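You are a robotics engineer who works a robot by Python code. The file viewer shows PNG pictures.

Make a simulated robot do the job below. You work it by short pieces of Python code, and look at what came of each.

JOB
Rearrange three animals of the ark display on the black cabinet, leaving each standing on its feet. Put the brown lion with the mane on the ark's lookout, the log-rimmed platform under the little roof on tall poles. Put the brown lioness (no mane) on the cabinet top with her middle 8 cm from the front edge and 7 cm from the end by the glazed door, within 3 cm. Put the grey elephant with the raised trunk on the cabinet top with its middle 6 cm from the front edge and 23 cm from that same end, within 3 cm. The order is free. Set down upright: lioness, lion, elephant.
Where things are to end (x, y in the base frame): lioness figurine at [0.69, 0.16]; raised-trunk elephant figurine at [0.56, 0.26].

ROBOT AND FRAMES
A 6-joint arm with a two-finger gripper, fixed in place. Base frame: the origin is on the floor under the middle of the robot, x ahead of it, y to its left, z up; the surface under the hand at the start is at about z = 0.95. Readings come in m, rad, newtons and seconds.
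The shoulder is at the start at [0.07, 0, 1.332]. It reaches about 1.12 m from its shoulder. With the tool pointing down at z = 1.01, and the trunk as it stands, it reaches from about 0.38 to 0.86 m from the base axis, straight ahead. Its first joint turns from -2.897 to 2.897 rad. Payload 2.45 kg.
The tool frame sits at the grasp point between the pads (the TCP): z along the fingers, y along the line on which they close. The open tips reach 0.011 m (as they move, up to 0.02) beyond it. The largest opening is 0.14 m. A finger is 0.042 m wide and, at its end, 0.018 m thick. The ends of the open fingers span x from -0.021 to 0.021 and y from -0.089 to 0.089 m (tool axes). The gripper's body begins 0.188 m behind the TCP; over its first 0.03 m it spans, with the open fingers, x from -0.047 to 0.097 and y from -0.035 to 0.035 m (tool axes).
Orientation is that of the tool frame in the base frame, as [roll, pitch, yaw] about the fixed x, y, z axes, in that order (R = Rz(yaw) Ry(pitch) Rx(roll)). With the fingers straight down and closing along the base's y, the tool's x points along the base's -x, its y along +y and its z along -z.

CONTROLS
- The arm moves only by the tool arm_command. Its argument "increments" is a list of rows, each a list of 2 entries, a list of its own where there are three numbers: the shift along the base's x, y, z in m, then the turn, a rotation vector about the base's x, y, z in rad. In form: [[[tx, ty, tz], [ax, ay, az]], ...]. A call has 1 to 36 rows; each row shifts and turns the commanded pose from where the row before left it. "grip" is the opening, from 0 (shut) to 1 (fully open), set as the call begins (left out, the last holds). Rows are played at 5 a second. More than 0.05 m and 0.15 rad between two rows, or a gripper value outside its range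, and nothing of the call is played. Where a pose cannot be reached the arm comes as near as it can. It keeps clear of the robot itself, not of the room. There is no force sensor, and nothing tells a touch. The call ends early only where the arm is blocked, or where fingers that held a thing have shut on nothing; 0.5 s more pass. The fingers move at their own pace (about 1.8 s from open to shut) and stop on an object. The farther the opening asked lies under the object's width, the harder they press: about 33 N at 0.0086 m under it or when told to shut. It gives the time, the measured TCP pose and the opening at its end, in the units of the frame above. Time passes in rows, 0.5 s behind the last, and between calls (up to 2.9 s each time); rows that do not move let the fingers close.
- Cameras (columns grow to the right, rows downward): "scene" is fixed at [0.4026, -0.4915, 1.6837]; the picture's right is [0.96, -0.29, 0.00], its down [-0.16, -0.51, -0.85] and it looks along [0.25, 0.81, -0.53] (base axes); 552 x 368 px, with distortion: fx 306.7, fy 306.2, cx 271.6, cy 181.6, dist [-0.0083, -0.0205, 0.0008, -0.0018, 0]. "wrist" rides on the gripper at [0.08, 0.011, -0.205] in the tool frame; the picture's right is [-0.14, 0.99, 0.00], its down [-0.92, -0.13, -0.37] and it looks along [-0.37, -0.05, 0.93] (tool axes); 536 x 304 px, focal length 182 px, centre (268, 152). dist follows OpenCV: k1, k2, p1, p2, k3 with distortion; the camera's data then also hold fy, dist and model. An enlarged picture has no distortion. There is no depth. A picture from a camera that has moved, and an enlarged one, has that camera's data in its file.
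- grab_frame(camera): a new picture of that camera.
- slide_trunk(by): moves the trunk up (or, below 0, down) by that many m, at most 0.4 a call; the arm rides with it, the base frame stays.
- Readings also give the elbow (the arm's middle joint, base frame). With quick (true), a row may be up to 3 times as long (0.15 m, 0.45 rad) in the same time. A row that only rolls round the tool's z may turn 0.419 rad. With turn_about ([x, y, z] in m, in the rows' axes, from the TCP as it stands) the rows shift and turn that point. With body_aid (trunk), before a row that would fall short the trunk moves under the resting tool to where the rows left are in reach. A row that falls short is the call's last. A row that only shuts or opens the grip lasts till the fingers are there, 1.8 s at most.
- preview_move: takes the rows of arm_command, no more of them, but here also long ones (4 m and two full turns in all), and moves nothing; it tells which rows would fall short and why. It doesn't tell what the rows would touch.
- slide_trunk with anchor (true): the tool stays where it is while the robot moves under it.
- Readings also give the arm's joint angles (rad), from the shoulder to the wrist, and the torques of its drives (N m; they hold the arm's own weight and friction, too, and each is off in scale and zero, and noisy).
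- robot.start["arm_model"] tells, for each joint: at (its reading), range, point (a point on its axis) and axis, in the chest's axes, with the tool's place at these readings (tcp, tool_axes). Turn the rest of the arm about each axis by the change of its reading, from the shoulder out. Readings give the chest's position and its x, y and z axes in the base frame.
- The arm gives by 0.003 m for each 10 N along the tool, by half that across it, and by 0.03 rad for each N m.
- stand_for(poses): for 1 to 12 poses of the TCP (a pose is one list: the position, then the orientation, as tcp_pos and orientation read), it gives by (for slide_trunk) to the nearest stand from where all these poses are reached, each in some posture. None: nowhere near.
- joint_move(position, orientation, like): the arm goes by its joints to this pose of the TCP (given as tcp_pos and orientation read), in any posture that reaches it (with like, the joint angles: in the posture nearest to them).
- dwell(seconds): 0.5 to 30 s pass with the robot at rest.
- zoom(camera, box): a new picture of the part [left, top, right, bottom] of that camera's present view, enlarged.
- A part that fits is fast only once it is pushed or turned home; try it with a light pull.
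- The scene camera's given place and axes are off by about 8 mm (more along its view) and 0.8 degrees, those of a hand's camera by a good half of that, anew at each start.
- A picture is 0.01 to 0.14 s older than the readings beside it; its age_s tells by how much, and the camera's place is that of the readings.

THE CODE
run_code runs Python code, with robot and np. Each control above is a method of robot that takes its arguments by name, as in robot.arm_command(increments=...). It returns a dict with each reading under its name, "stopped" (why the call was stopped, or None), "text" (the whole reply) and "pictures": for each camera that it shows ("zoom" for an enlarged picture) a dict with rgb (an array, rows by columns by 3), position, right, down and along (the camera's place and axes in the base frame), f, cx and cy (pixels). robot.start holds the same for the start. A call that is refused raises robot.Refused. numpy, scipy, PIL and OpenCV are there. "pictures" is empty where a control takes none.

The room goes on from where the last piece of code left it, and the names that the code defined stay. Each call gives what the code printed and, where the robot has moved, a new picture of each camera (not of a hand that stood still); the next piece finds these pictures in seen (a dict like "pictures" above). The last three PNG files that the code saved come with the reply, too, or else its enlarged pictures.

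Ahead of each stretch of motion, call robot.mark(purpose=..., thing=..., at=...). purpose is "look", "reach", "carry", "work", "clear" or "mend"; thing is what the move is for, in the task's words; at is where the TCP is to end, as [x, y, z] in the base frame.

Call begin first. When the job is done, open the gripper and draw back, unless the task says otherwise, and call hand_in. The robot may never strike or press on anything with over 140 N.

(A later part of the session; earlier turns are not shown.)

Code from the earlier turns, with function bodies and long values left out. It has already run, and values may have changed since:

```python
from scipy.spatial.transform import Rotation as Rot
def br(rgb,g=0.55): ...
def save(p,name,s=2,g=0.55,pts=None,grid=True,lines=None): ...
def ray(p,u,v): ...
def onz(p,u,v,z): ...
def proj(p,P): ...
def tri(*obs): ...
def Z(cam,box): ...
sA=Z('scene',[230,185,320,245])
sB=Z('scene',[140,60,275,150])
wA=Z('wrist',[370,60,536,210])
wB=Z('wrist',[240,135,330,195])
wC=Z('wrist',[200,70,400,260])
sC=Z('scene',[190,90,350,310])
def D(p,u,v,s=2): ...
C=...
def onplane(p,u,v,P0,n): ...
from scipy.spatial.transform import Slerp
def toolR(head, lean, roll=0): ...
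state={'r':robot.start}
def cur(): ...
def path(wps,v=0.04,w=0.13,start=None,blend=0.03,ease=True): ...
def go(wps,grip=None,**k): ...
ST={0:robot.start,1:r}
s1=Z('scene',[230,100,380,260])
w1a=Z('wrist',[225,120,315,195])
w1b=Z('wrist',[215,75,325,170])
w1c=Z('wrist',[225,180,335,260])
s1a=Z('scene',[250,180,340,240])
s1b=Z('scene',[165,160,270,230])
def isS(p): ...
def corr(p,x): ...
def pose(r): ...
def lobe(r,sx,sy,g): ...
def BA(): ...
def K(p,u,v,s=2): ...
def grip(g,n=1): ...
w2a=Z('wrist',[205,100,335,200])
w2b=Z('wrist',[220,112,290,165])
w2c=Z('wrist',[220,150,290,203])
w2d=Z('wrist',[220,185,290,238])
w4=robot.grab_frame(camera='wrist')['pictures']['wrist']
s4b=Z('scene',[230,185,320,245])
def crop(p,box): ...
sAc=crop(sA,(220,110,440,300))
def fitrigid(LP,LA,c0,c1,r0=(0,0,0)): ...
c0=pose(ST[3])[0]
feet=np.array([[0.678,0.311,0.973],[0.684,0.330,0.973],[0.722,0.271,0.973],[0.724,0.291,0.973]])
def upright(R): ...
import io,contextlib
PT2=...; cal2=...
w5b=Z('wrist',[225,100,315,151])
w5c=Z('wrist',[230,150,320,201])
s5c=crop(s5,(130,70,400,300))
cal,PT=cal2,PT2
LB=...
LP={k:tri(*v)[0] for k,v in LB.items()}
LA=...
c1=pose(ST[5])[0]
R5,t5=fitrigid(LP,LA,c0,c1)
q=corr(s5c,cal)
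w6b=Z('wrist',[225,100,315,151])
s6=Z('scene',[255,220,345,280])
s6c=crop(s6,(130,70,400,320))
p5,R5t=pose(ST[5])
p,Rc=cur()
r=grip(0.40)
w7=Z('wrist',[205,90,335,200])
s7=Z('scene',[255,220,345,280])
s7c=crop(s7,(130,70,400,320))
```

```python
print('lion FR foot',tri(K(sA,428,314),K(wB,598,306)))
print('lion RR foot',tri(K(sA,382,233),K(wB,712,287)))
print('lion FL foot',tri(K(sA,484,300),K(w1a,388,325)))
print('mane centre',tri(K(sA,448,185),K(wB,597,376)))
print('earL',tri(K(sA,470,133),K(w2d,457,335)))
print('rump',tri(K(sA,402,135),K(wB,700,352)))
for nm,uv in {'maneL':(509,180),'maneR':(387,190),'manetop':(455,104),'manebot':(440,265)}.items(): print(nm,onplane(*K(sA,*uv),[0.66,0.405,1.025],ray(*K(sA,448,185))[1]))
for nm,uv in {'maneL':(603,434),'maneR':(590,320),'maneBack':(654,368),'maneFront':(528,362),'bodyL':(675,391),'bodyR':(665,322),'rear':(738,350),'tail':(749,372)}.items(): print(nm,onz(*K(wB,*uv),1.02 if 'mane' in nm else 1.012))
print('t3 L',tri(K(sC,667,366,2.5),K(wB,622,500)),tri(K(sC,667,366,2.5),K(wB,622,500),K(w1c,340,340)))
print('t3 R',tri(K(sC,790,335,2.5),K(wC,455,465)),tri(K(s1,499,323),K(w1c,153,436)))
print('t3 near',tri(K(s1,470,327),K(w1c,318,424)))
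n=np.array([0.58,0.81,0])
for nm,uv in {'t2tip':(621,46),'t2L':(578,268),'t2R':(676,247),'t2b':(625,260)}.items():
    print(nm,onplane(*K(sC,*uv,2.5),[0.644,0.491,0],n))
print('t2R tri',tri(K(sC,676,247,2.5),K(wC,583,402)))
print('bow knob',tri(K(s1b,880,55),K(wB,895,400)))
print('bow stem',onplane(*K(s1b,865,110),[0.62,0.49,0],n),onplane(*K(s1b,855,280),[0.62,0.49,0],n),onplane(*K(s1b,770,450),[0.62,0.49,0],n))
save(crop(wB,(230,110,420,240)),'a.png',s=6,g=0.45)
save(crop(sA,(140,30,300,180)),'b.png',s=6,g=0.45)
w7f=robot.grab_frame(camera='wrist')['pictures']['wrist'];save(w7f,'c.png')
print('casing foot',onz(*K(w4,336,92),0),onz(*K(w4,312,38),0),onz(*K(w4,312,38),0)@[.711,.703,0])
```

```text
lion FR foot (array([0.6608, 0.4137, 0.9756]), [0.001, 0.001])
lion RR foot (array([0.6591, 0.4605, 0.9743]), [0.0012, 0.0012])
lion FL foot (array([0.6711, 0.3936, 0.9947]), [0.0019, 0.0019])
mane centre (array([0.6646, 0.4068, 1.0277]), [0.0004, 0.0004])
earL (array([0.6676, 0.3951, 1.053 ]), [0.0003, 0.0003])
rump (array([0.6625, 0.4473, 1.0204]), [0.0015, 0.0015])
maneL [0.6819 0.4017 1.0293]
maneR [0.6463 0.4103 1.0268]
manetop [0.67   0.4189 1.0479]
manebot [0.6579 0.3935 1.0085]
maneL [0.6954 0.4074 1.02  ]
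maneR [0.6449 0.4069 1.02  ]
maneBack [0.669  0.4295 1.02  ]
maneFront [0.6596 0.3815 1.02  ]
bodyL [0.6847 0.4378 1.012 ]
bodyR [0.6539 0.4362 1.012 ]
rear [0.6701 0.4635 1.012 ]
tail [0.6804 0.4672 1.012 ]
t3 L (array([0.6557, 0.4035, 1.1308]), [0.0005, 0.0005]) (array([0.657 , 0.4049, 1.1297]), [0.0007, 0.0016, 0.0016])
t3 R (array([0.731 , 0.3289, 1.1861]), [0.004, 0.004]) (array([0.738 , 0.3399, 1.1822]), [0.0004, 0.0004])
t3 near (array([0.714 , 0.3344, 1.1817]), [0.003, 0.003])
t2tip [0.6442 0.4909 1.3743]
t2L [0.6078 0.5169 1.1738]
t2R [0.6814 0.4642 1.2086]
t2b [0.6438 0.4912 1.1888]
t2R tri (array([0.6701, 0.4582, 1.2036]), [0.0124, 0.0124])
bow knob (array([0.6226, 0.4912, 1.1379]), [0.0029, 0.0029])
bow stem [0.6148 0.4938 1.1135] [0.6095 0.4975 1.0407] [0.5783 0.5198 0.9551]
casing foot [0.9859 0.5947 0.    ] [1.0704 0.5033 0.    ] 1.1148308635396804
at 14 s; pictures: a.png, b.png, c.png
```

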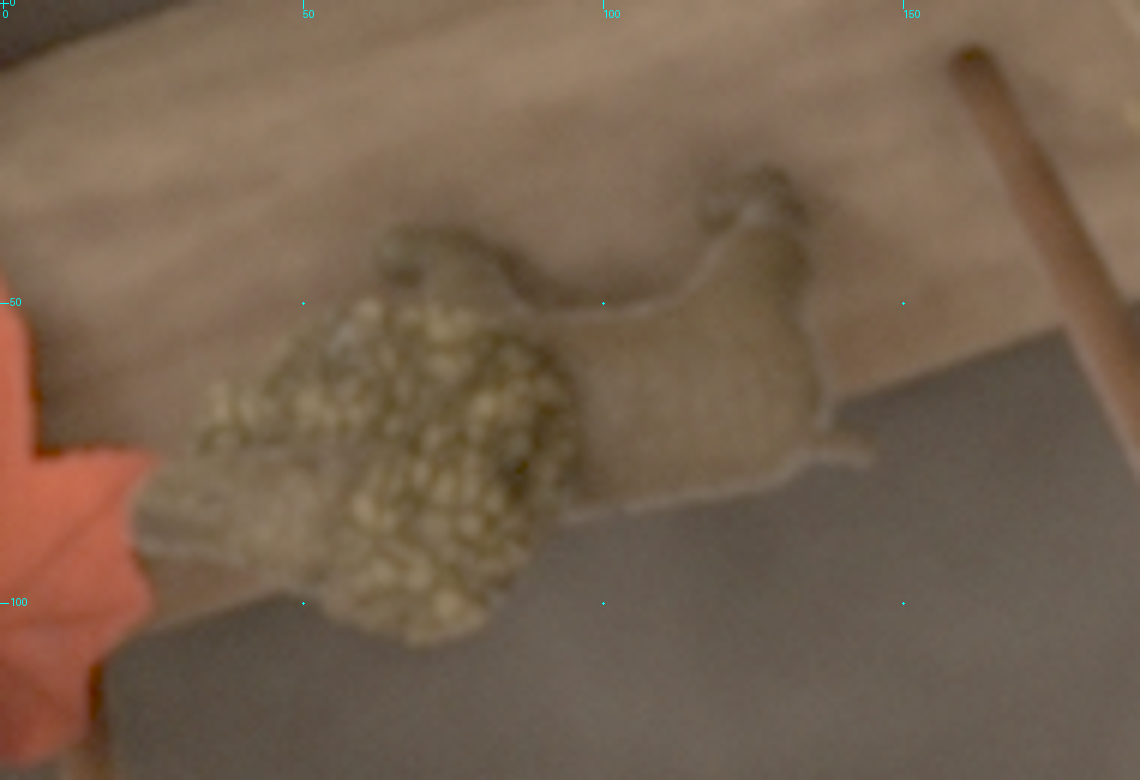

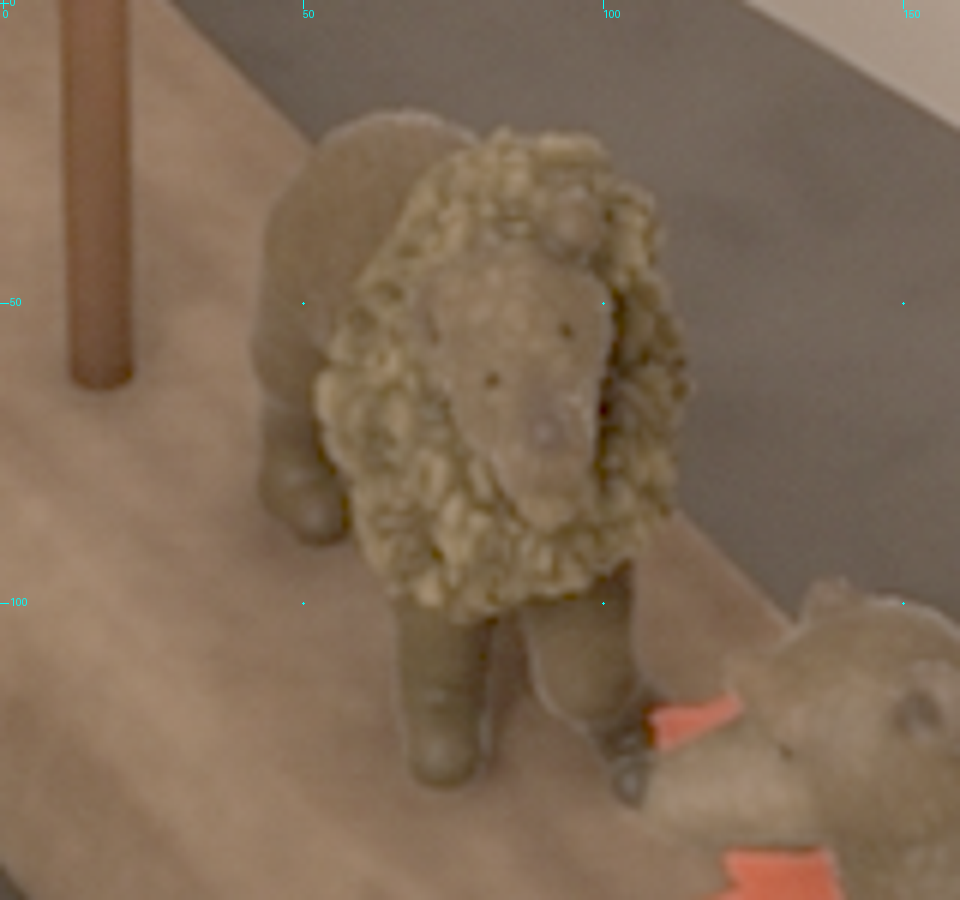

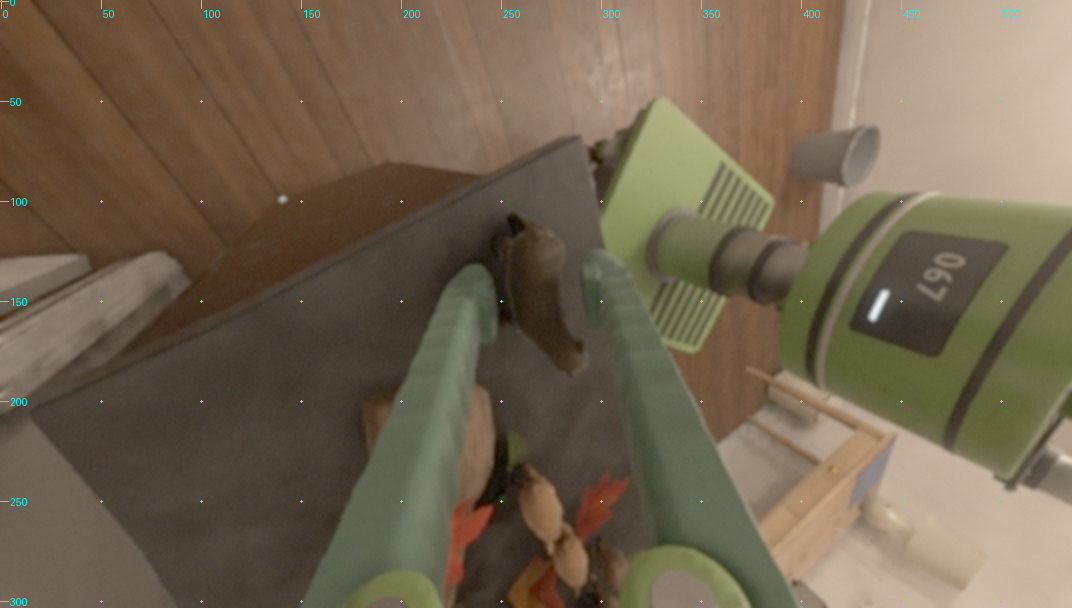

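```python
from scipy.spatial import cKDTree
# finger outline from wrist picture (top face x=+0.015)
p7,R7=pose(ST[7])
for uv in [(440,290),(410,380),(370,480),(310,595),(630,275),(670,360),(730,480),(795,600)]:
    P=onplane(*K(w7f,*uv),p7+R7.apply([0.014,0,0]),R7.apply([1,0,0]));print(R7.inv().apply(P-p7))
def box(x0,x1,y0,y1,z0,z1,d=0.005):
    g=np.stack(np.meshgrid(*[np.linspace(a,b,max(2,int(abs(b-a)/d)+1)) for a,b in((x0,x1),(y0,y1),(z0,z1))],indexing='ij'),-1)
    m=np.ones(g.shape[:3],bool);m[1:-1,1:-1,1:-1]=False;return g[m]
def seg(a,b,d=0.003): a=np.array(a,float);b=np.array(b,float);return np.linspace(a,b,max(2,int(np.linalg.norm(b-a)/d)+1))
def sph(c,r,n=150):
    i=np.arange(n)+.5;ph=np.arccos(1-2*i/n);th=np.pi*(1+5**.5)*i
    return np.array(c)+np.array(r)*np.c_[np.cos(th)*np.sin(ph),np.sin(th)*np.sin(ph),np.cos(ph)]
def cyl(x,y,r,z0,z1,n=10,d=0.003): return np.concatenate([seg([x+r*np.cos(t),y+r*np.sin(t),z0],[x+r*np.cos(t),y+r*np.sin(t),z1],d) for t in np.linspace(0,2*np.pi,n,endpoint=False)])
def hand(w):
    out=[]
    for s in(1,-1):
        for x in(-0.0128,0,0.0128): out.append(sph([x,s*(w/2+0.010),0.0125],0.0098,50))
        out.append(box(-0.016,0.016,s*w/2,s*(w/2+0.01),-0.016,0.008))
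        for x in(-0.015,0,0.015):
            out.append(seg([x,s*(w/2+0.02),0.012],[x,s*0.036,-0.18],0.004));out.append(seg([x,s*(w/2+0.005),0.0],[x,s*0.012,-0.18],0.004))
    out+= [box(-0.047,0.03,-0.035,0.035,-0.225,-0.188,0.008),box(0.062,0.112,-0.016,0.038,-0.245,-0.195,0.008),box(0.03,0.07,-0.005,0.025,-0.245,-0.225,0.008),cyl(0,0,0.042,-0.28,-0.225,24,0.008),sph([0,0,-0.32],0.06,300)]
    return np.concatenate(out)
def crown(L,Rr,tip,th=0.02):
    L,Rr,tip=map(np.array,(L,Rr,tip));c=(L+Rr)/2;u=(Rr-L)/2;v=np.cross(u,[0,0,1]);v=v/np.linalg.norm(v)*th
    return np.concatenate([seg(c+u*np.cos(t)+v*np.sin(t),e,0.004) for t in np.linspace(0,2*np.pi,50) for e in (tip,c)])
aa=np.array([0.814,-0.581,0]);bb=np.array([0.581,0.814,0]);AM=np.array([aa,bb,[0,0,1]])
def ark(P): return np.array(P)@AM
print({k:AM@PT[k] for k in('lp1','lp2','roofFL','roofFR','roofBR','hroofFR','hroofBR')})
print('deck post',AM@tri(K(sB,512,680),K(wA,262,255))[0],'BR post',AM@tri(K(sB,704,540),K(wA,478,432))[0])
OB={'t3pole':cyl(0.7056,0.362,0.0035,0.97,1.17),'t2pole':cyl(0.644,0.491,0.0035,0.97,1.2),
't3':crown((0.654,0.405,1.128),(0.738,0.333,1.182),(0.7036,0.36,1.34)),
't2':crown((0.606,0.518,1.172),(0.683,0.46,1.205),(0.644,0.491,1.376)),
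't1':crown((0.60,0.665,1.10),(0.67,0.615,1.10),(0.634,0.639,1.27)),
'knob':sph((0.621,0.491,1.138),0.023),
'leaf':np.concatenate([seg((0.685,0.352,0.99),e) for e in[(0.748,0.323,0.992),(0.736,0.316,0.982),(0.638,0.345,0.976),(0.664,0.39,0.985),(0.695,0.385,0.998),(0.72,0.35,1.0)]]),
'lioness':np.concatenate([sph((0.688,0.16,0.985),(0.035,0.045,0.025),400),sph((0.668,0.187,1.015),0.022)]),
'poles':np.concatenate([cyl(*PT[k][:2],0.0025,1.247,1.415) for k in('lp1','lp2')]),
'roof':ark(box(-0.029,0.066,0.783,0.848,1.412,1.44)),
'house':ark(box(-0.15,-0.041,0.725,0.845,1.2,1.275)),
'bell':ark(box(-0.15,-0.075,0.74,0.82,1.275,1.39)),
'rim':ark(box(-0.044,0.065,0.714,0.733,1.23,1.271,0.003)),
'deck':ark(box(-0.25,0.115,0.665,0.86,1.1,1.238)),
}
TR={k:cKDTree(v) for k,v in OB.items()}
def clear(Q,RR,w,extra=None,thr=0.05,sub=3):
    H=hand(w) if extra is None else extra;res={}
    Q=np.atleast_2d(Q)
    if len(Q)>1:
        t=np.linspace(0,len(Q)-1,(len(Q)-1)*sub+1);RR=Slerp(np.arange(len(Q)),RR)(t);Q=np.array([np.interp(t,np.arange(len(Q)),Q[:,k]) for k in range(3)]).T
    else: t=[0];RR=[RR]
    for i in range(len(Q)):
        P=Q[i]+RR[i].apply(H)
        for k,T in TR.items():
            d=T.query(P,distance_upper_bound=thr)[0].min()
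            if d<res.get(k,(thr,))[0]: res[k]=(round(float(d),4),round(float(t[i]),1))
    return res
g2=np.array([0.665,0.408,1.028])
for psi in(15,20,25,30):
    for lean in(30,38): print(psi,lean,clear(g2,toolR(-90-psi,lean),0.056))
```

```text
[ 0.014  -0.0575 -0.0056]
[ 0.014  -0.0439 -0.1034]
[ 0.014  -0.0396 -0.146 ]
[ 0.014  -0.0399 -0.1703]
[ 0.014   0.051  -0.0244]
[ 0.014   0.0426 -0.1107]
[ 0.014   0.0389 -0.1563]
[ 0.014   0.0378 -0.1775]
{'lp1': array([-0.0095,  0.8225,  1.2468]), 'lp2': array([0.0448, 0.8204, 1.2471]), 'roofFL': array([-0.028 ,  0.7851,  1.4142]), 'roofFR': array([0.0637, 0.7835, 1.4137]), 'roofBR': array([0.0646, 0.8455, 1.4148]), 'hroofFR': array([-0.0423,  0.7258,  1.2715]), 'hroofBR': array([-0.0414,  0.8427,  1.2713])}
deck post [0.0707 0.678  1.2326] BR post [0.0901 0.8519 1.2389]
15 30 {'t3pole': (0.0031, 0.0), 't2pole': (0.0444, 0.0), 't3': (0.0064, 0.0), 'leaf': (0.0073, 0.0)}
15 38 {'t3pole': (0.0031, 0.0), 't2pole': (0.0441, 0.0), 't3': (0.0255, 0.0), 'leaf': (0.0077, 0.0)}
20 30 {'t3pole': (0.0053, 0.0), 't2pole': (0.0412, 0.0), 't3': (0.0099, 0.0), 'leaf': (0.0052, 0.0)}
20 38 {'t3pole': (0.0052, 0.0), 't2pole': (0.041, 0.0), 't3': (0.0281, 0.0), 'leaf': (0.0061, 0.0)}
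25 30 {'t3pole': (0.007, 0.0), 't2pole': (0.0385, 0.0), 't3': (0.0127, 0.0), 'leaf': (0.0043, 0.0)}
25 38 {'t3pole': (0.0069, 0.0), 't2pole': (0.0382, 0.0), 't3': (0.0298, 0.0), 'leaf': (0.0045, 0.0)}
30 30 {'t3pole': (0.0082, 0.0), 't2pole': (0.0363, 0.0), 't3': (0.0155, 0.0), 'leaf': (0.0033, 0.0)}
30 38 {'t3pole': (0.0082, 0.0), 't2pole': (0.0357, 0.0), 't3': (0.0312, 0.0), 'leaf': (0.0031, 0.0)}
at 14 s; pictures: none, as the robot has not moved
```

```python
def hand(w):
    out=[]
    for s in(1,-1):
        for x in(-0.0128,0,0.0128): out.append(sph([x,s*(w/2+0.011),0.0125],0.0098,50))
        out.append(box(-0.016,0.016,s*w/2,s*(w/2+0.01),-0.016,0.008))
        for x in(-0.015,0,0.015):
            out.append(seg([x,s*(w/2+0.023),0.012],[x,s*0.038,-0.18],0.004));out.append(seg([x,s*(w/2+0.005),0.0],[x,s*0.012,-0.18],0.004))
    out+= [box(-0.047,0.03,-0.035,0.035,-0.225,-0.188,0.008),box(0.062,0.112,-0.016,0.038,-0.245,-0.195,0.008),box(0.03,0.07,-0.005,0.025,-0.245,-0.225,0.008),cyl(0,0,0.042,-0.28,-0.225,24,0.008),sph([0,0,-0.32],0.06,300)]
    return np.concatenate(out)
R2=toolR(-115,36);g2=np.array([0.665,0.408,1.030])
pre2=g2+R2.apply([0,0.008,-0.10]);print(pre2)
p,Rc=cur()
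wps=[(p+Rc.apply([0.012,0,-0.075]),Rc),([0.69,0.22,1.105],Slerp([0,1],Rot.concatenate([Rc,R2]))(0.5)),([0.635,0.31,1.12],R2),(pre2,R2)]
vv=[0.02,0.035,0.035,0.02]
rows,Q,RR=path(wps,v=vv)
print(Q);print(clear(Q,RR,0.0565));print(clear(Q[4:],RR[4:],0.0565))
print(robot.preview_move(increments=rows)['text'])
```

```text
[0.6329 0.3581 1.1109]
[[0.6881 0.16   0.9913]
 [0.693  0.1605 0.9998]
 [0.7028 0.1616 1.0167]
 [0.7126 0.1626 1.0336]
 [0.7209 0.1646 1.0497]
 [0.7213 0.171  1.0622]
 [0.7151 0.1812 1.0716]
 [0.7083 0.1917 1.0806]
 [0.7015 0.2022 1.0897]
 [0.6946 0.2129 1.0986]
 [0.6863 0.2261 1.1051]
 [0.6764 0.2422 1.1087]
 [0.666  0.2592 1.1115]
 [0.6557 0.2761 1.1144]
 [0.6453 0.2931 1.1172]
 [0.6373 0.3106 1.1184]
 [0.6342 0.3293 1.1164]
 [0.6333 0.3485 1.1127]
 [0.6329 0.3581 1.1109]]
{'lioness': (0.0007, 0.0), 't3pole': (0.0165, 18.0), 't3': (0.0236, 18.0)}
{'lioness': (0.0245, 0.0), 't3pole': (0.0165, 14.0), 't3': (0.0236, 14.0)}
would fall short: row 3, 4 (row 3: the arm is stretched; short by 0.012 m and 0.0 rad; another posture of the arm reaches the last pose; with body_aid the robot looks for a place from which the rows are in reach)
at 14 s; pictures: scene, wrist
```

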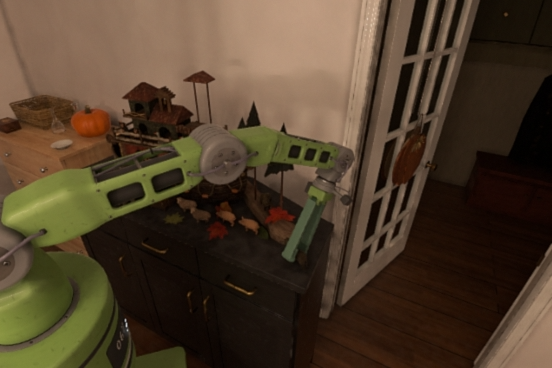

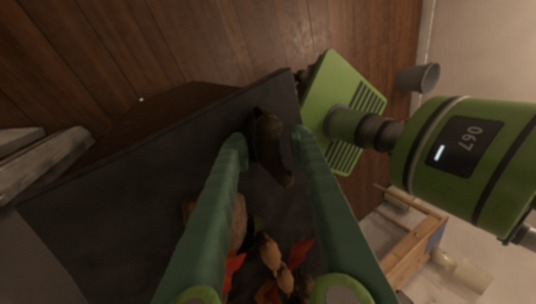

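```python
def caps(a,b,r,n=80): return np.concatenate([sph(c,r,n) for c in seg(a,b,0.006)])
LM=np.concatenate([caps((0.717,0.282,1.012),(0.686,0.313,1.012),0.0175,200),caps((0.684,0.314,1.025),(0.672,0.318,1.043),0.013),sph(LP['earL'],0.005),sph(LP['earR'],0.004),caps((0.665,0.32,1.04),LP['nose'],0.006)]+[caps(f+[0,0,0.005],f+[0,0,0.035],0.007) for f in feet])
OB['lioness']=R5.apply(LM-c0)+c1+t5+[0.0005,-0.001,-0.017];TR['lioness']=cKDTree(OB['lioness'])
sl=Slerp([0,1],Rot.concatenate([Rc,R2]))
wps=[(p+Rc.apply([0.012,0.003,-0.065]),sl(0.09)),([0.69,0.215,1.10],sl(0.5)),([0.635,0.31,1.12],R2),(pre2,R2)]
rows,Q,RR=path(wps,v=vv)
for i in range(7): print(i,clear(Q[i],RR[i],0.0565))
print(clear(Q,RR,0.0565))
print(robot.preview_move(increments=rows)['text'])
```

```text
0 {'lioness': (0.0047, 0.0)}
1 {'lioness': (0.007, 0.0)}
2 {'lioness': (0.0125, 0.0)}
3 {'lioness': (0.0156, 0.0)}
4 {'lioness': (0.0228, 0.0)}
5 {'lioness': (0.0276, 0.0)}
6 {'lioness': (0.0342, 0.0)}
{'lioness': (0.0047, 0.0), 't3pole': (0.0165, 17.0), 't3': (0.0236, 17.0)}
every row is in reach
at 14 s; pictures: scene, wrist
```

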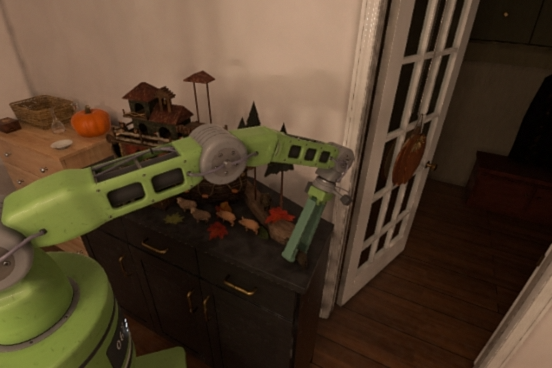

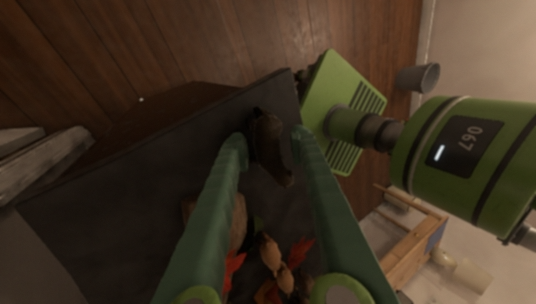

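```python
robot.mark(purpose='clear',thing='lioness figurine',at=Q[4].tolist())
r=robot.arm_command(increments=rows[:4]);state['r']=r;print(r['stopped'],r['tcp_pos'])
if r['stopped'] is None:
    robot.mark(purpose='reach',thing='lion with the mane',at=g2.tolist())
    r=robot.arm_command(increments=rows[4:]);state['r']=r;print(r['text']);ST[8]=r
w8=robot.grab_frame(camera='wrist')['pictures']['wrist'];save(w8,'a.png')
w8a=Z('wrist',[205,95,325,165]);save(w8a,'b.png',g=0.45)
s8=Z('scene',[215,150,345,280]);save(s8,'c.png')
```

```text
None [0.7175, 0.1653, 1.05]
clock: 18.4
tcp_pos: [0.6337, 0.3587, 1.1116]
orientation: [3.141, 0.625, -2.007]
grip_width: 0.0565
joint angles: [-0.37, 0.583, 0.0, 1.929, 1.25, 0.445, -1.88]
joint torques: [-0.09, -20.31, -0.87, -6.06, 0.4, 0.4, 0.06]
elbow: [0.3167, 0.0954, 1.6549]
joints allow a turn about the tool's z of: [4.887, -1.047]
trunk travel left (down, up): [-0.142, 0.088]
chest position: [0.0395, -0.0001, 1.3324]
chest axes: [[1.0, 0.0, 0.0002], [0.0, 1.0, 0.0002], [-0.0002, -0.0002, 1.0]]
at 18 s; pictures: scene, wrist, a.png, b.png, c.png
```

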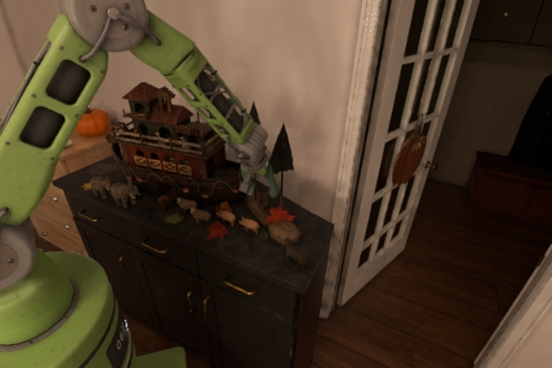

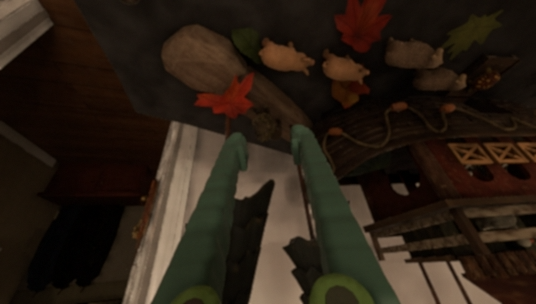

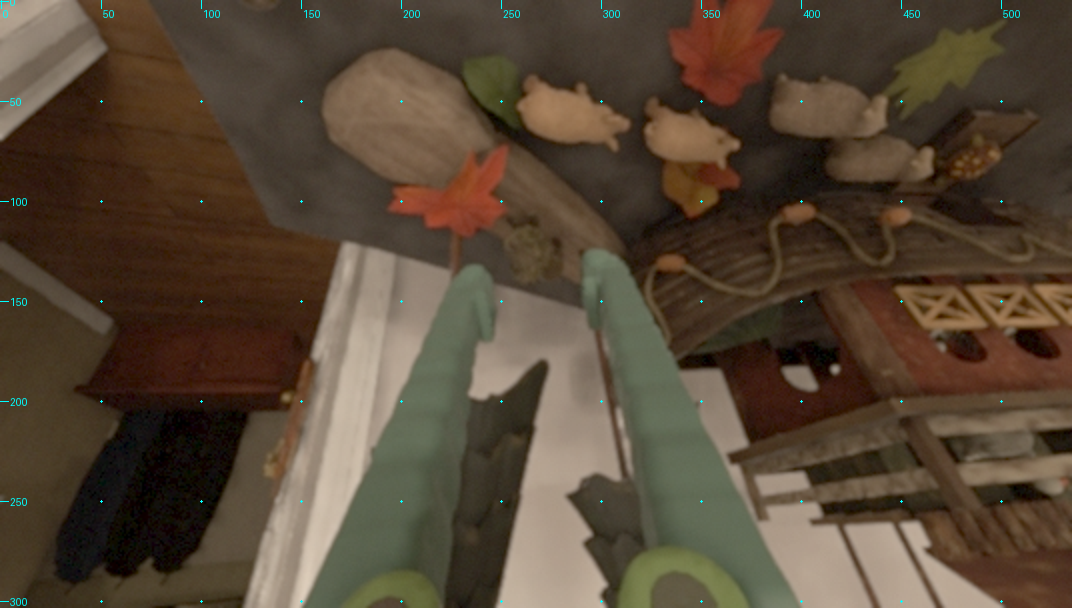

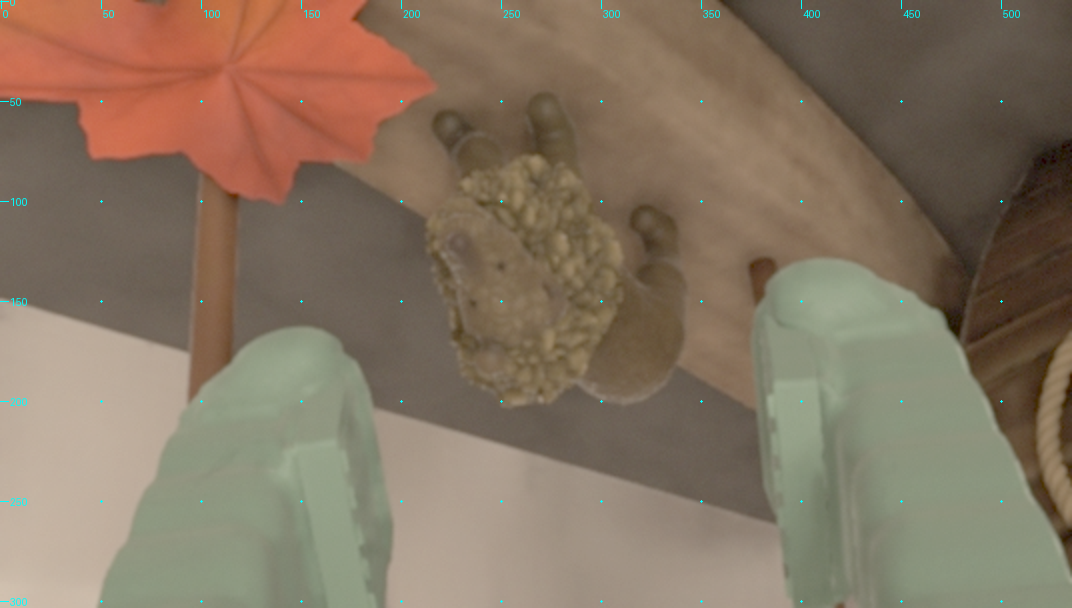

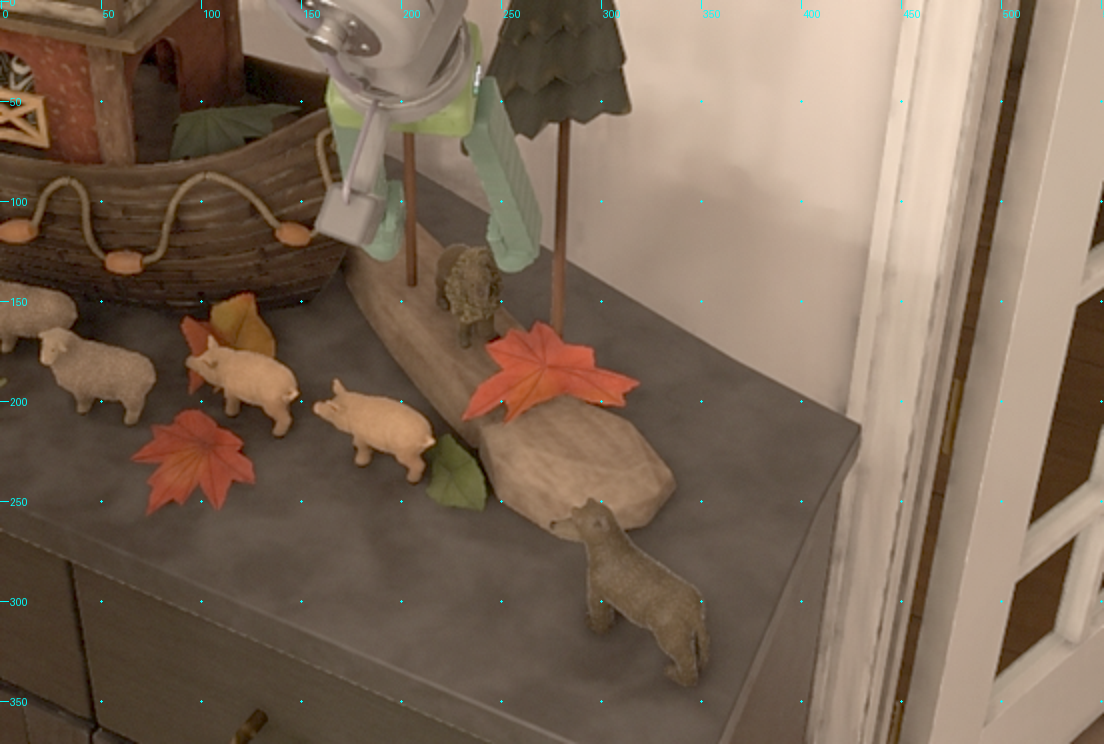

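```python
w8b=Z('wrist',[220,98,310,149]);w8bc=crop(w8b,(150,30,400,290));save(w8bc,'a.png',s=4,g=0.45)
w8c=Z('wrist',[390,225,536,304]);save(w8c,'b.png',g=0.45)
w8d=Z('wrist',[250,25,470,145]);save(w8d,'c.png')
s8a=Z('scene',[230,185,320,245]);s8ac=crop(s8a,(140,30,300,180))
```

```text
at 18 s; pictures: a.png, b.png, c.png
```

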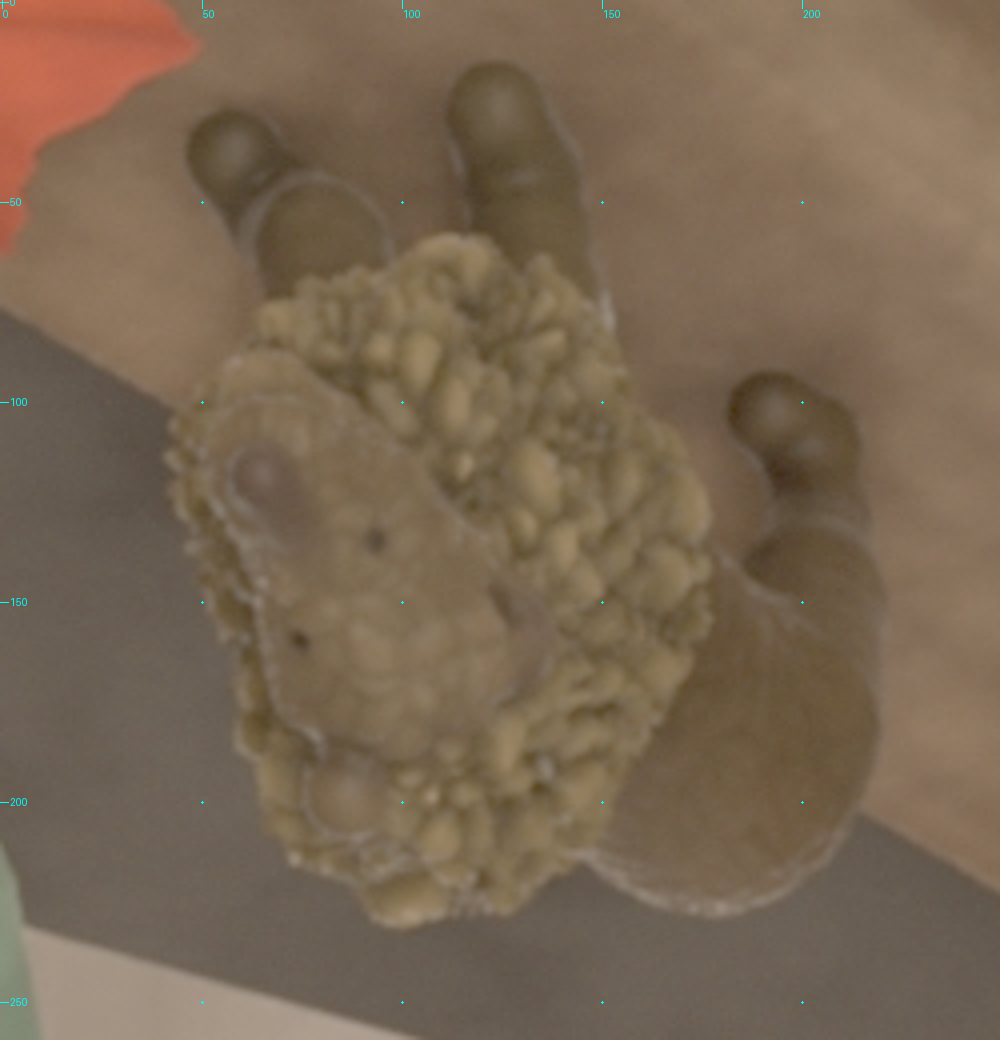

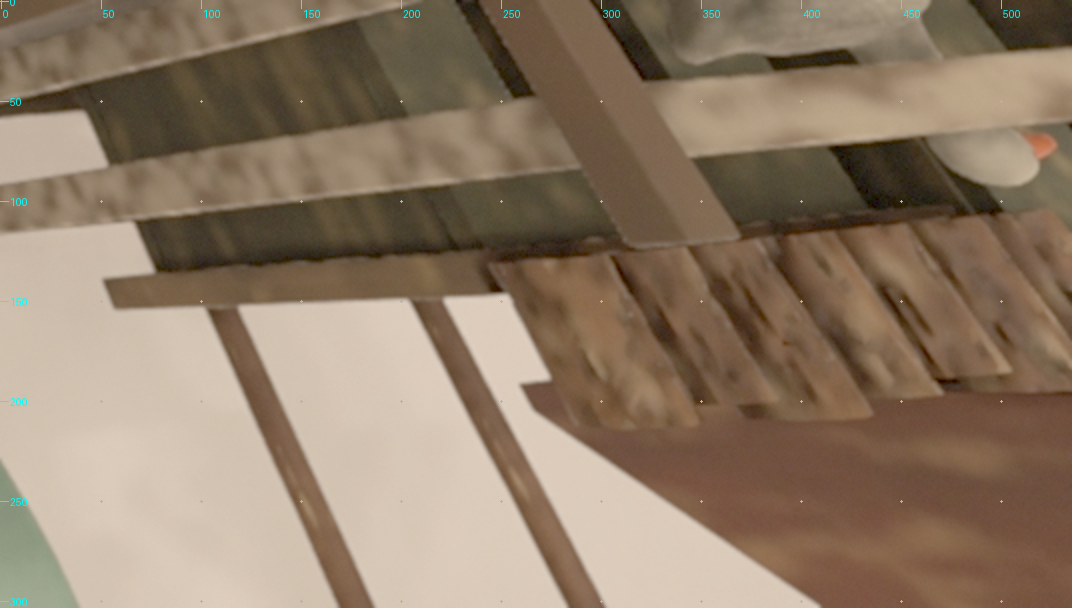

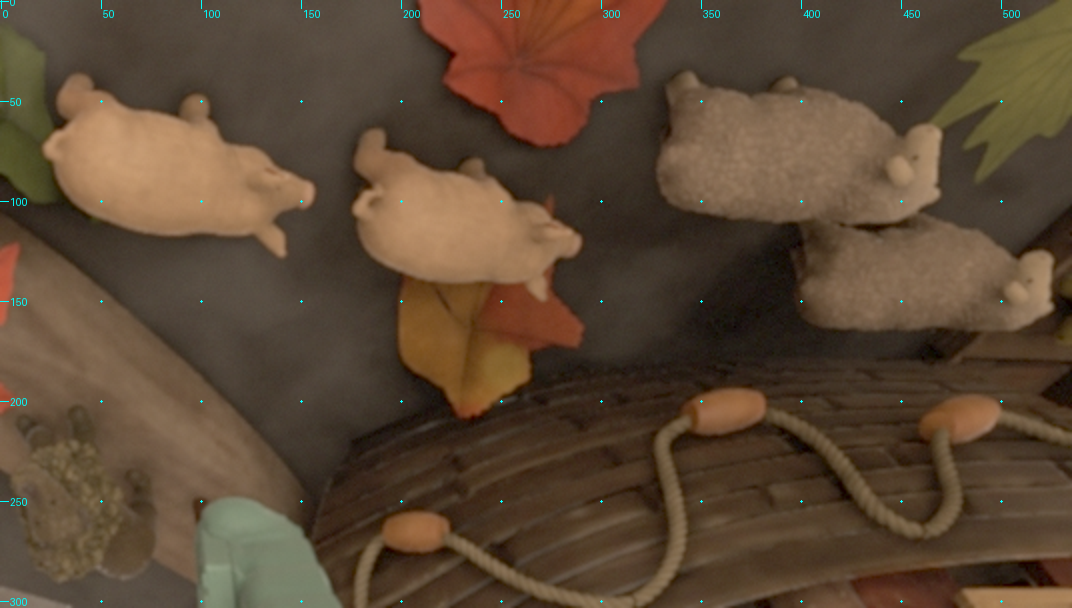

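```python
save(s8ac,'a.png',s=6,g=0.45)
w8e=Z('wrist',[175,65,285,128]);save(w8e,'b.png')
save(crop(wB,(150,110,300,280)),'c.png',s=5)
```

```text
at 18 s; pictures: a.png, b.png, c.png
```

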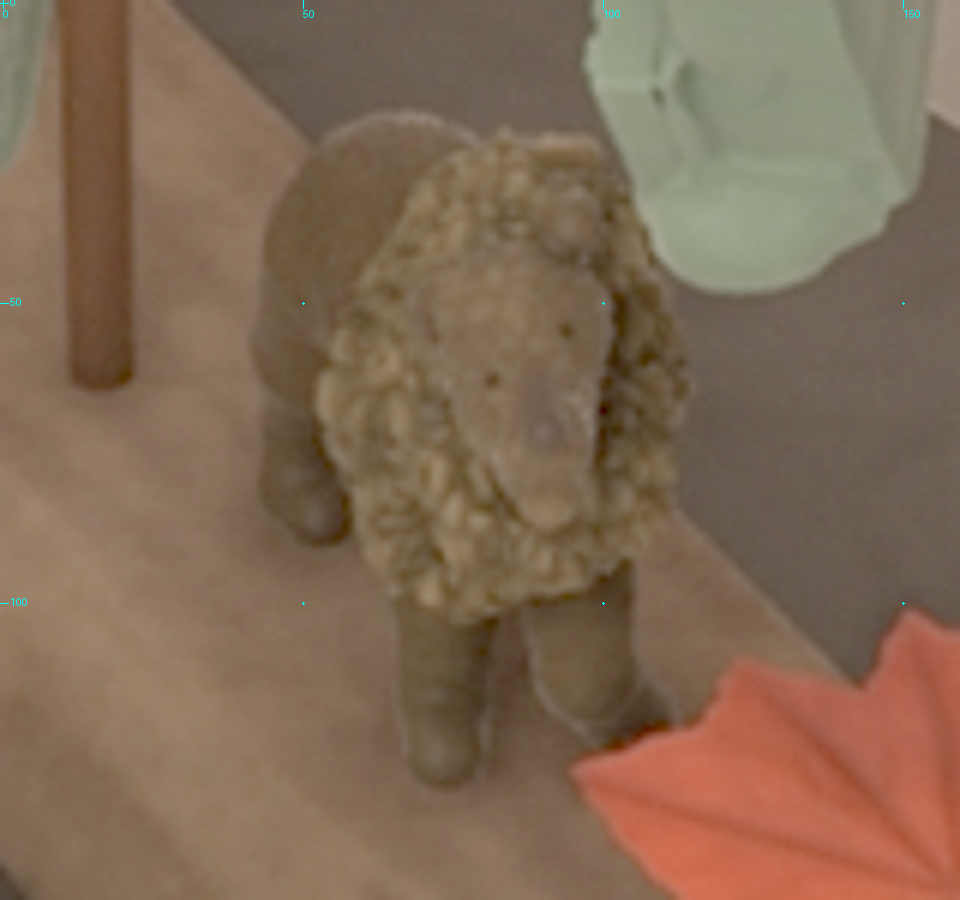

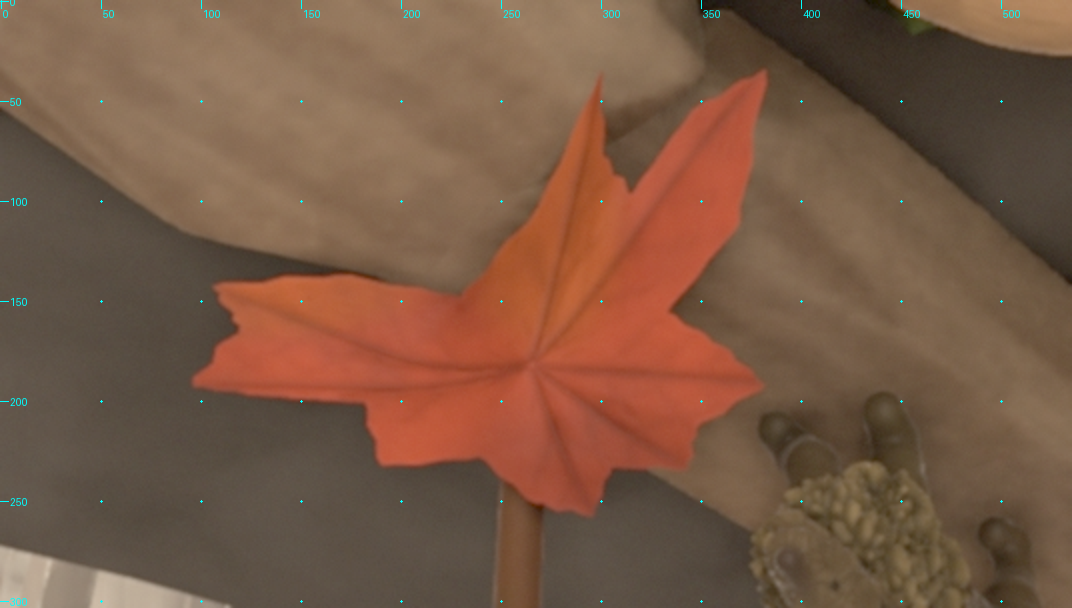

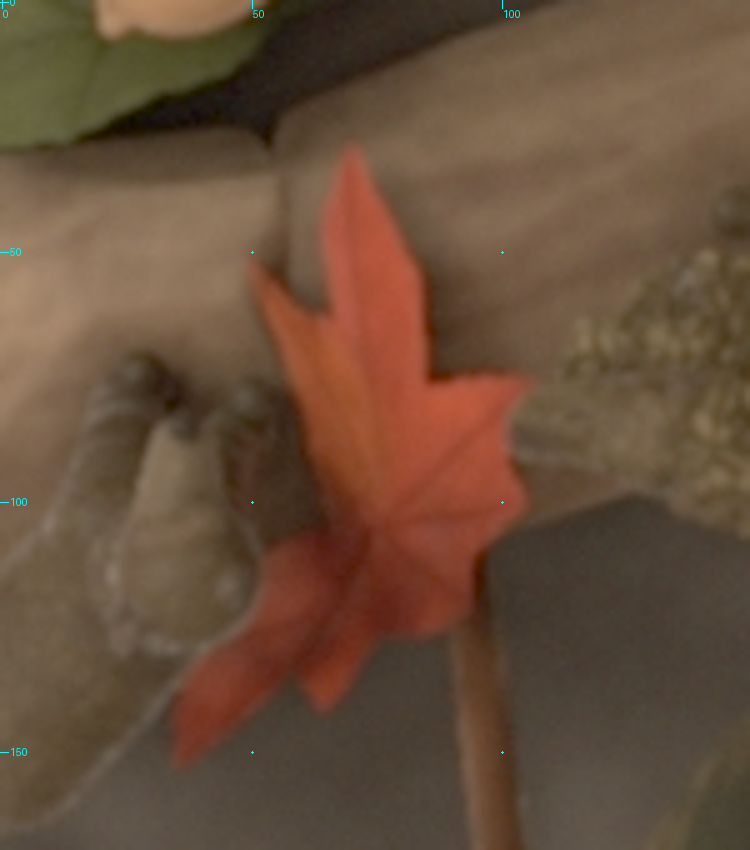

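```python
C['bead1'].append(D(w8d,416,532));C['bead2'].append(D(w8d,725,412));C['bead3'].append(D(w8d,961,419))
C['pig2earR'].append(D(w8d,283,255));C['pig1earR'].append(D(w8d,543,300));C['pigsnout'].append(D(w8d,307,193))
C['lf4'].append(D(w8e,192,384));C['lf5'].append(D(w8e,214,286))
C['lf1']=[D(s4b,423,474),D(w8e,766,69)];C['lf2']=[D(s4b,508,490),D(w8e,602,73)]
C['lf6']=[D(s4b,583,264),D(w8e,593,517)];C['lf7']=[D(s4b,471,316),D(w8e,765,386)]
C['platBR']=[D(sB,629,537),D(wA,487,386),D(w8c,116,308)]
C['beak'].append(D(w8c,1056,145))
C['hroofBR'].append(D(w8c,532,406))
C['eyeR']=[D(s8ac,492,380,6),D(w8bc,376,540,4)];C['eyeL']=[D(s8ac,566,330,6),D(w8bc,300,640,4),D(w2d,528,273)]
del C['lionnose']
def BAq(show):
    with contextlib.redirect_stdout(io.StringIO()) as f: o=BA()
    print('\n'.join(l for l in f.getvalue().split('\n') if l.split(' ')[0] in['cal','']+show));return o
cal,PT=BAq(['cabBR','cabFR','hoof','lf1','lf2','lf4','lf5','lf6','lf7','leaf1','leaf2','platBR','beak','lp1','lp2','eyeR','eyeL','hroofBR','bead1','bead3'])
NB={'eyeR':[K(s8ac,492,380,6),K(w8bc,376,540,4)],'eyeL':[K(s8ac,566,330,6),K(w8bc,300,640,4),K(w2d,528,273)],
'nose':[K(s8ac,545,430,6),K(w8bc,260,478,4),K(w2d,622,228)],'earL':[K(s8ac,572,215,6),K(w8bc,345,795,4),K(w2d,457,335)],
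'FR':[K(s8ac,443,752,6),K(w8bc,495,108,4),K(wB,596,306)],'RR':[K(s8ac,320,515,6),K(w8bc,771,412,4),K(wB,703,291)],'FL':[K(s8ac,640,722,6),K(w8bc,232,154,4)]}
NP={}
for k,v in NB.items(): NP[k],e=tri(*v);print(k,NP[k],e)
l3=tri(K(wB,372,524),K(w1b,375,258))[0]
A=np.array([PT['leaf1'],PT['leaf2'],l3]);B=np.array([PT['lf1'],PT['lf2'],PT['lf4']])
print('leaf turn',np.degrees(Rot.align_vectors(B-B.mean(0),A-A.mean(0))[0].as_rotvec()),B.mean(0)-A.mean(0))
mc=tri(K(s8ac,500,375,6),K(wB,597,376),K(w8bc,440,580,4));print('mane',mc)
for uv in[(168,450),(237,700),(712,540),(400,925),(455,235)]:
    P=onplane(*K(w8bc,*uv,4),mc[0],ray(*K(w8bc,440,580,4))[1]);print(uv,P,R2.inv().apply(P-g2))
print('pole',tri(K(s1a,385,200),K(w1a,337,500),K(w8a,212,300)))
print('t3L',tri(K(sC,667,366,2.5),K(wB,622,500),K(w8,545,361)))
```

```text
cal [ 0.0007  0.0005  0.0073  0.0132  0.0032 -0.0099 -0.0009  0.0048 -0.0066
 -0.0074  0.0025  0.0003  0.0007  0.0014 -0.0001] cost 23.1286905759421
leaf1 [0.6409 0.3512 0.9796] [ 0.4 -0.3 -0.1 -0.5]
leaf2 [0.6591 0.3325 0.9794] [ 0.3 -0.2 -0.1 -0.4]
lp1 [0.4698 0.6739 1.2516] [ 0.1 -0.  -0.  -0.1]
lp2 [0.5129 0.641  1.2517] [ 0.4 -0.3 -0.1 -0.5]
cabBR [0.8942 0.2934 0.9498] [-0.4  0.6  0.1  1.9 -0.2  0.6  0.4 -0.6]
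hroofBR [0.4552 0.7061 1.2788] [-0.6 -1.3 -0.3  0.8  0.2 -1.1]
beak [0.39   0.5835 1.2362] [-0.1 -0.9 -0.3  0.1 -0.  -0.6]
bead1 [0.5627 0.4869 1.0382] [ 0.1  0.   0.1  0.1  0.1  0.1  0.  -0.2]
bead3 [0.3875 0.5443 1.0366] [ 0.  -0.   0.6  0.6  0.3 -0.3  0.3 -0.2]
cabFR [0.6785 0.0526 0.95  ] [-0.5 -0.4  0.  -0.6]
hoof [0.6012 0.3209 0.9516] [ 0.  0. -0.  0.]
lf4 [0.7489 0.3221 0.996 ] [ 0.1  0.   0.8  0.3 -0.7 -0.1 -0.1 -0. ]
lf5 [0.7369 0.315  0.9858] [ 0.1 -0.2  1.   0.4 -0.8 -0.5  0.  -0. ]
lf1 [0.6376 0.3386 0.9792] [-0.2  0.1 -0.2  0.1]
lf2 [0.6592 0.324  0.9798] [-0.  0. -0.  0.]
lf6 [0.6945 0.3653 1.0247] [ 0.1 -0.1  0.  -0.1]
lf7 [0.6619 0.3713 1.008 ] [-0.  0. -0.  0.]
platBR [0.5335 0.6374 1.2505] [-0.4  0.1  0.1  1.8  0.6 -0.7]
eyeR [0.6559 0.3795 1.0503] [ 0. -0.  0. -0.]
eyeL [0.6646 0.3832 1.0519] [ 0.   0.2 -0.  -0.1 -0.1  0.2]
  0.1  0.8 -0.2  0.5]

eyeR [0.656  0.3796 1.0502] [0.0, 0.0]
eyeL [0.6646 0.3832 1.0519] [0.0002, 0.0001, 0.0003]
nose [0.6588 0.3704 1.0498] [0.0002, 0.0002, 0.0003]
earL [0.6683 0.394  1.0571] [0.0007, 0.0003, 0.0005]
FR [0.6607 0.4122 0.9808] [0.0005, 0.0005, 0.0008]
RR [0.6596 0.4559 0.9813] [0.0005, 0.0003, 0.0008]
FL [0.6747 0.3932 0.9942] [0.0013, 0.0013]
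leaf turn [-1.8848 -1.4611 13.7524] [ 0.0005 -0.0026  0.0012]
mane (array([0.6655, 0.4062, 1.0311]), [0.0009, 0.0004, 0.0008])
(168, 450) [0.679  0.3903 1.0224] [ 0.0126 -0.0202  0.0002]
(237, 700) [0.682  0.4022 1.0366] [-0.0054 -0.0178 -0.0042]
(712, 540) [0.648  0.4148 1.03  ] [ 0.0008  0.0182 -0.0006]
(400, 925) [0.6783 0.4171 1.05  ] [-0.023  -0.0082 -0.008 ]
(455, 235) [0.6554 0.3935 1.0121] [0.0245 0.0026 0.0044]
pole (array([0.7012, 0.3578, 1.071 ]), [0.0044, 0.0147, 0.0163])
t3L (array([0.6573, 0.4032, 1.1338]), [0.0008, 0.0009, 0.0013])
at 18 s; pictures: none, as the robot has not moved
```

```python
print('FL',tri(K(w1a,385,325),K(w8bc,232,154,4)),onz(*K(w8bc,232,154,4),0.981),(proj(corr(s8ac,cal),onz(*K(w8bc,232,154,4),0.981))+.5)*6)
def tri2(*obs):
    A=[];b=[]
    for o_ in obs:
        o,d=ray(*o_);n=np.array([-d[1],d[0]]);n/=np.linalg.norm(n);A.append(n);b.append(n@o[:2])
    X=np.linalg.lstsq(np.array(A),np.array(b),rcond=None)[0];return X,np.array(A)@X-b
pl=tri2(K(s1a,385,200),K(w1a,337,500),K(w8a,212,330));print('pole',pl)
lfc=tri(K(s4b,602,357),K(w8e,533,363))[0]
tips=[PT['lf4'],PT['lf5'],PT['lf2'],PT['lf1'],PT['lf7'],tri(K(s4b,525,280),K(w8e,688,469))[0],PT['lf6'],tri(K(s4b,702,323),K(w8e,381,464))[0]]
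print(lfc,np.array(tips))
OB['leaf']=np.concatenate([seg(lfc,q) for a,b in zip(tips,tips[1:]+tips[:1]) for q in seg(a,b)]);OB['t3pole']=cyl(*pl[0],0.0035,0.97,1.17)
LN=np.concatenate([sph((0.6655,0.406,1.032),(0.019,0.024,0.028),700),caps((0.668,0.42,1.017),(0.669,0.449,1.017),0.0155,200),caps((0.662,0.39,1.047),(0.659,0.375,1.046),0.008)]+[caps(f,f+[0,0.004,0.03],0.006) for f in [NP['FR'],NP['RR'],np.array([0.679,0.41,0.981]),np.array([0.678,0.456,0.981])]]+[caps((0.67,0.463,1.02),(0.68,0.47,1.01),0.003)])
OB['lion']=LN
TR={k:cKDTree(v) for k,v in OB.items()}
g2=np.array([0.6655,0.4075,1.034])
for hd in(-115,-112,-110):
    R2=toolR(hd,36)
    wps=[(g2+R2.apply([-0.004,0.001,-0.045]),R2),(g2,R2)]
    rows,Q,RR=path(wps,v=[0.02,0.015]);print(hd,clear(Q,RR,0.0565),clear(g2,R2,0.040))
print(robot.preview_move(increments=rows)['text'])
```

```text
FL (array([0.6722, 0.3922, 0.9983]), [0.0026, 0.0026]) [0.6801 0.4032 0.981 ] [653.5332 769.1934]
pole (array([0.7066, 0.3605]), array([-0.0002,  0.0001,  0.0001]))
[0.6955 0.3496 1.001 ] [[0.7489 0.3221 0.996 ]
 [0.7369 0.315  0.9858]
 [0.6592 0.324  0.9798]
 [0.6376 0.3386 0.9792]
 [0.6619 0.3713 1.008 ]
 [0.6786 0.3714 1.0178]
 [0.6945 0.3653 1.0247]
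 [0.7249 0.3446 1.0114]]
-115 {'t3pole': (0.0035, 4.0), 't3': (0.0195, 3.0), 'lion': (0.0076, 5.7), 'leaf': (0.0068, 5.3), 't2pole': (0.0383, 7.0)} {'t3pole': (0.0116, 0.0), 't2pole': (0.0416, 0.0), 't3': (0.0227, 0.0), 'leaf': (0.0116, 0.0), 'lion': (0.0006, 0.0)}
-112 {'t3pole': (0.0027, 4.0), 't3': (0.0183, 4.0), 'lion': (0.0079, 5.7), 'leaf': (0.0084, 5.3), 't2pole': (0.0399, 7.0)} {'t3pole': (0.0104, 0.0), 't2pole': (0.0426, 0.0), 't3': (0.0213, 0.0), 'leaf': (0.0134, 0.0), 'lion': (0.0007, 0.0)}
-110 {'t3pole': (0.002, 4.0), 't3': (0.0174, 3.7), 'lion': (0.008, 5.7), 'leaf': (0.0095, 5.0), 't2pole': (0.0412, 7.0)} {'t3pole': (0.0095, 0.0), 't2pole': (0.0434, 0.0), 't3': (0.0204, 0.0), 'leaf': (0.0147, 0.0), 'lion': (0.0003, 0.0)}
every row is in reach
at 18 s; pictures: scene, wrist
```

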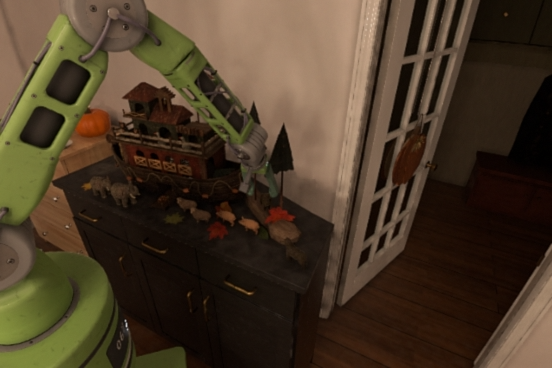

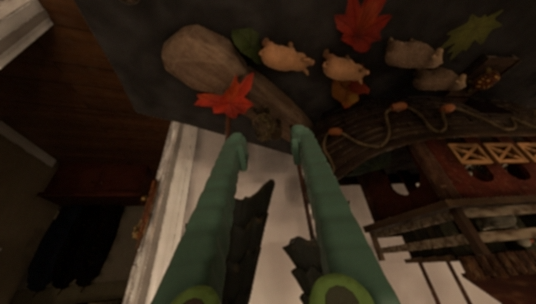

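```python
R2=toolR(-115,36)
wps=[(g2+R2.apply([-0.005,0.003,-0.045]),R2),(g2,R2)]
rows,Q,RR=path(wps,v=[0.018,0.013]);print(clear(Q,RR,0.052))
robot.mark(purpose='reach',thing='lion with the mane',at=g2.tolist())
r=robot.arm_command(increments=rows,grip=0.37);state['r']=r;print(r['text']);ST[9]=r
w9a=Z('wrist',[200,110,340,190]);save(w9a,'a.png',g=0.45)
s9=Z('scene',[230,170,320,230]);save(s9,'b.png')
```

```text
{'t3pole': (0.0067, 7.7), 't3': (0.0183, 4.0), 'lion': (0.005, 6.7), 'leaf': (0.008, 6.3), 't2pole': (0.0391, 8.0)}
clock: 20.5
tcp_pos: [0.6657, 0.4088, 1.0325]
orientation: [3.139, 0.626, -2.005]
grip_width: 0.0516
joint angles: [-0.431, 0.803, 0.0, 1.765, 1.4, 0.4, -1.99]
joint torques: [-0.66, -23.0, -1.12, -5.6, 0.3, 0.29, 0.02]
elbow: [0.3658, 0.1367, 1.5915]
joints allow a turn about the tool's z of: [5.061, -1.047]
trunk travel left (down, up): [-0.142, 0.088]
chest position: [0.0398, 0.0001, 1.3323]
chest axes: [[1.0, 0.0, -0.0001], [0.0, 1.0, 0.0], [0.0001, 0.0, 1.0]]
at 20 s; pictures: scene, wrist, a.png, b.png
```

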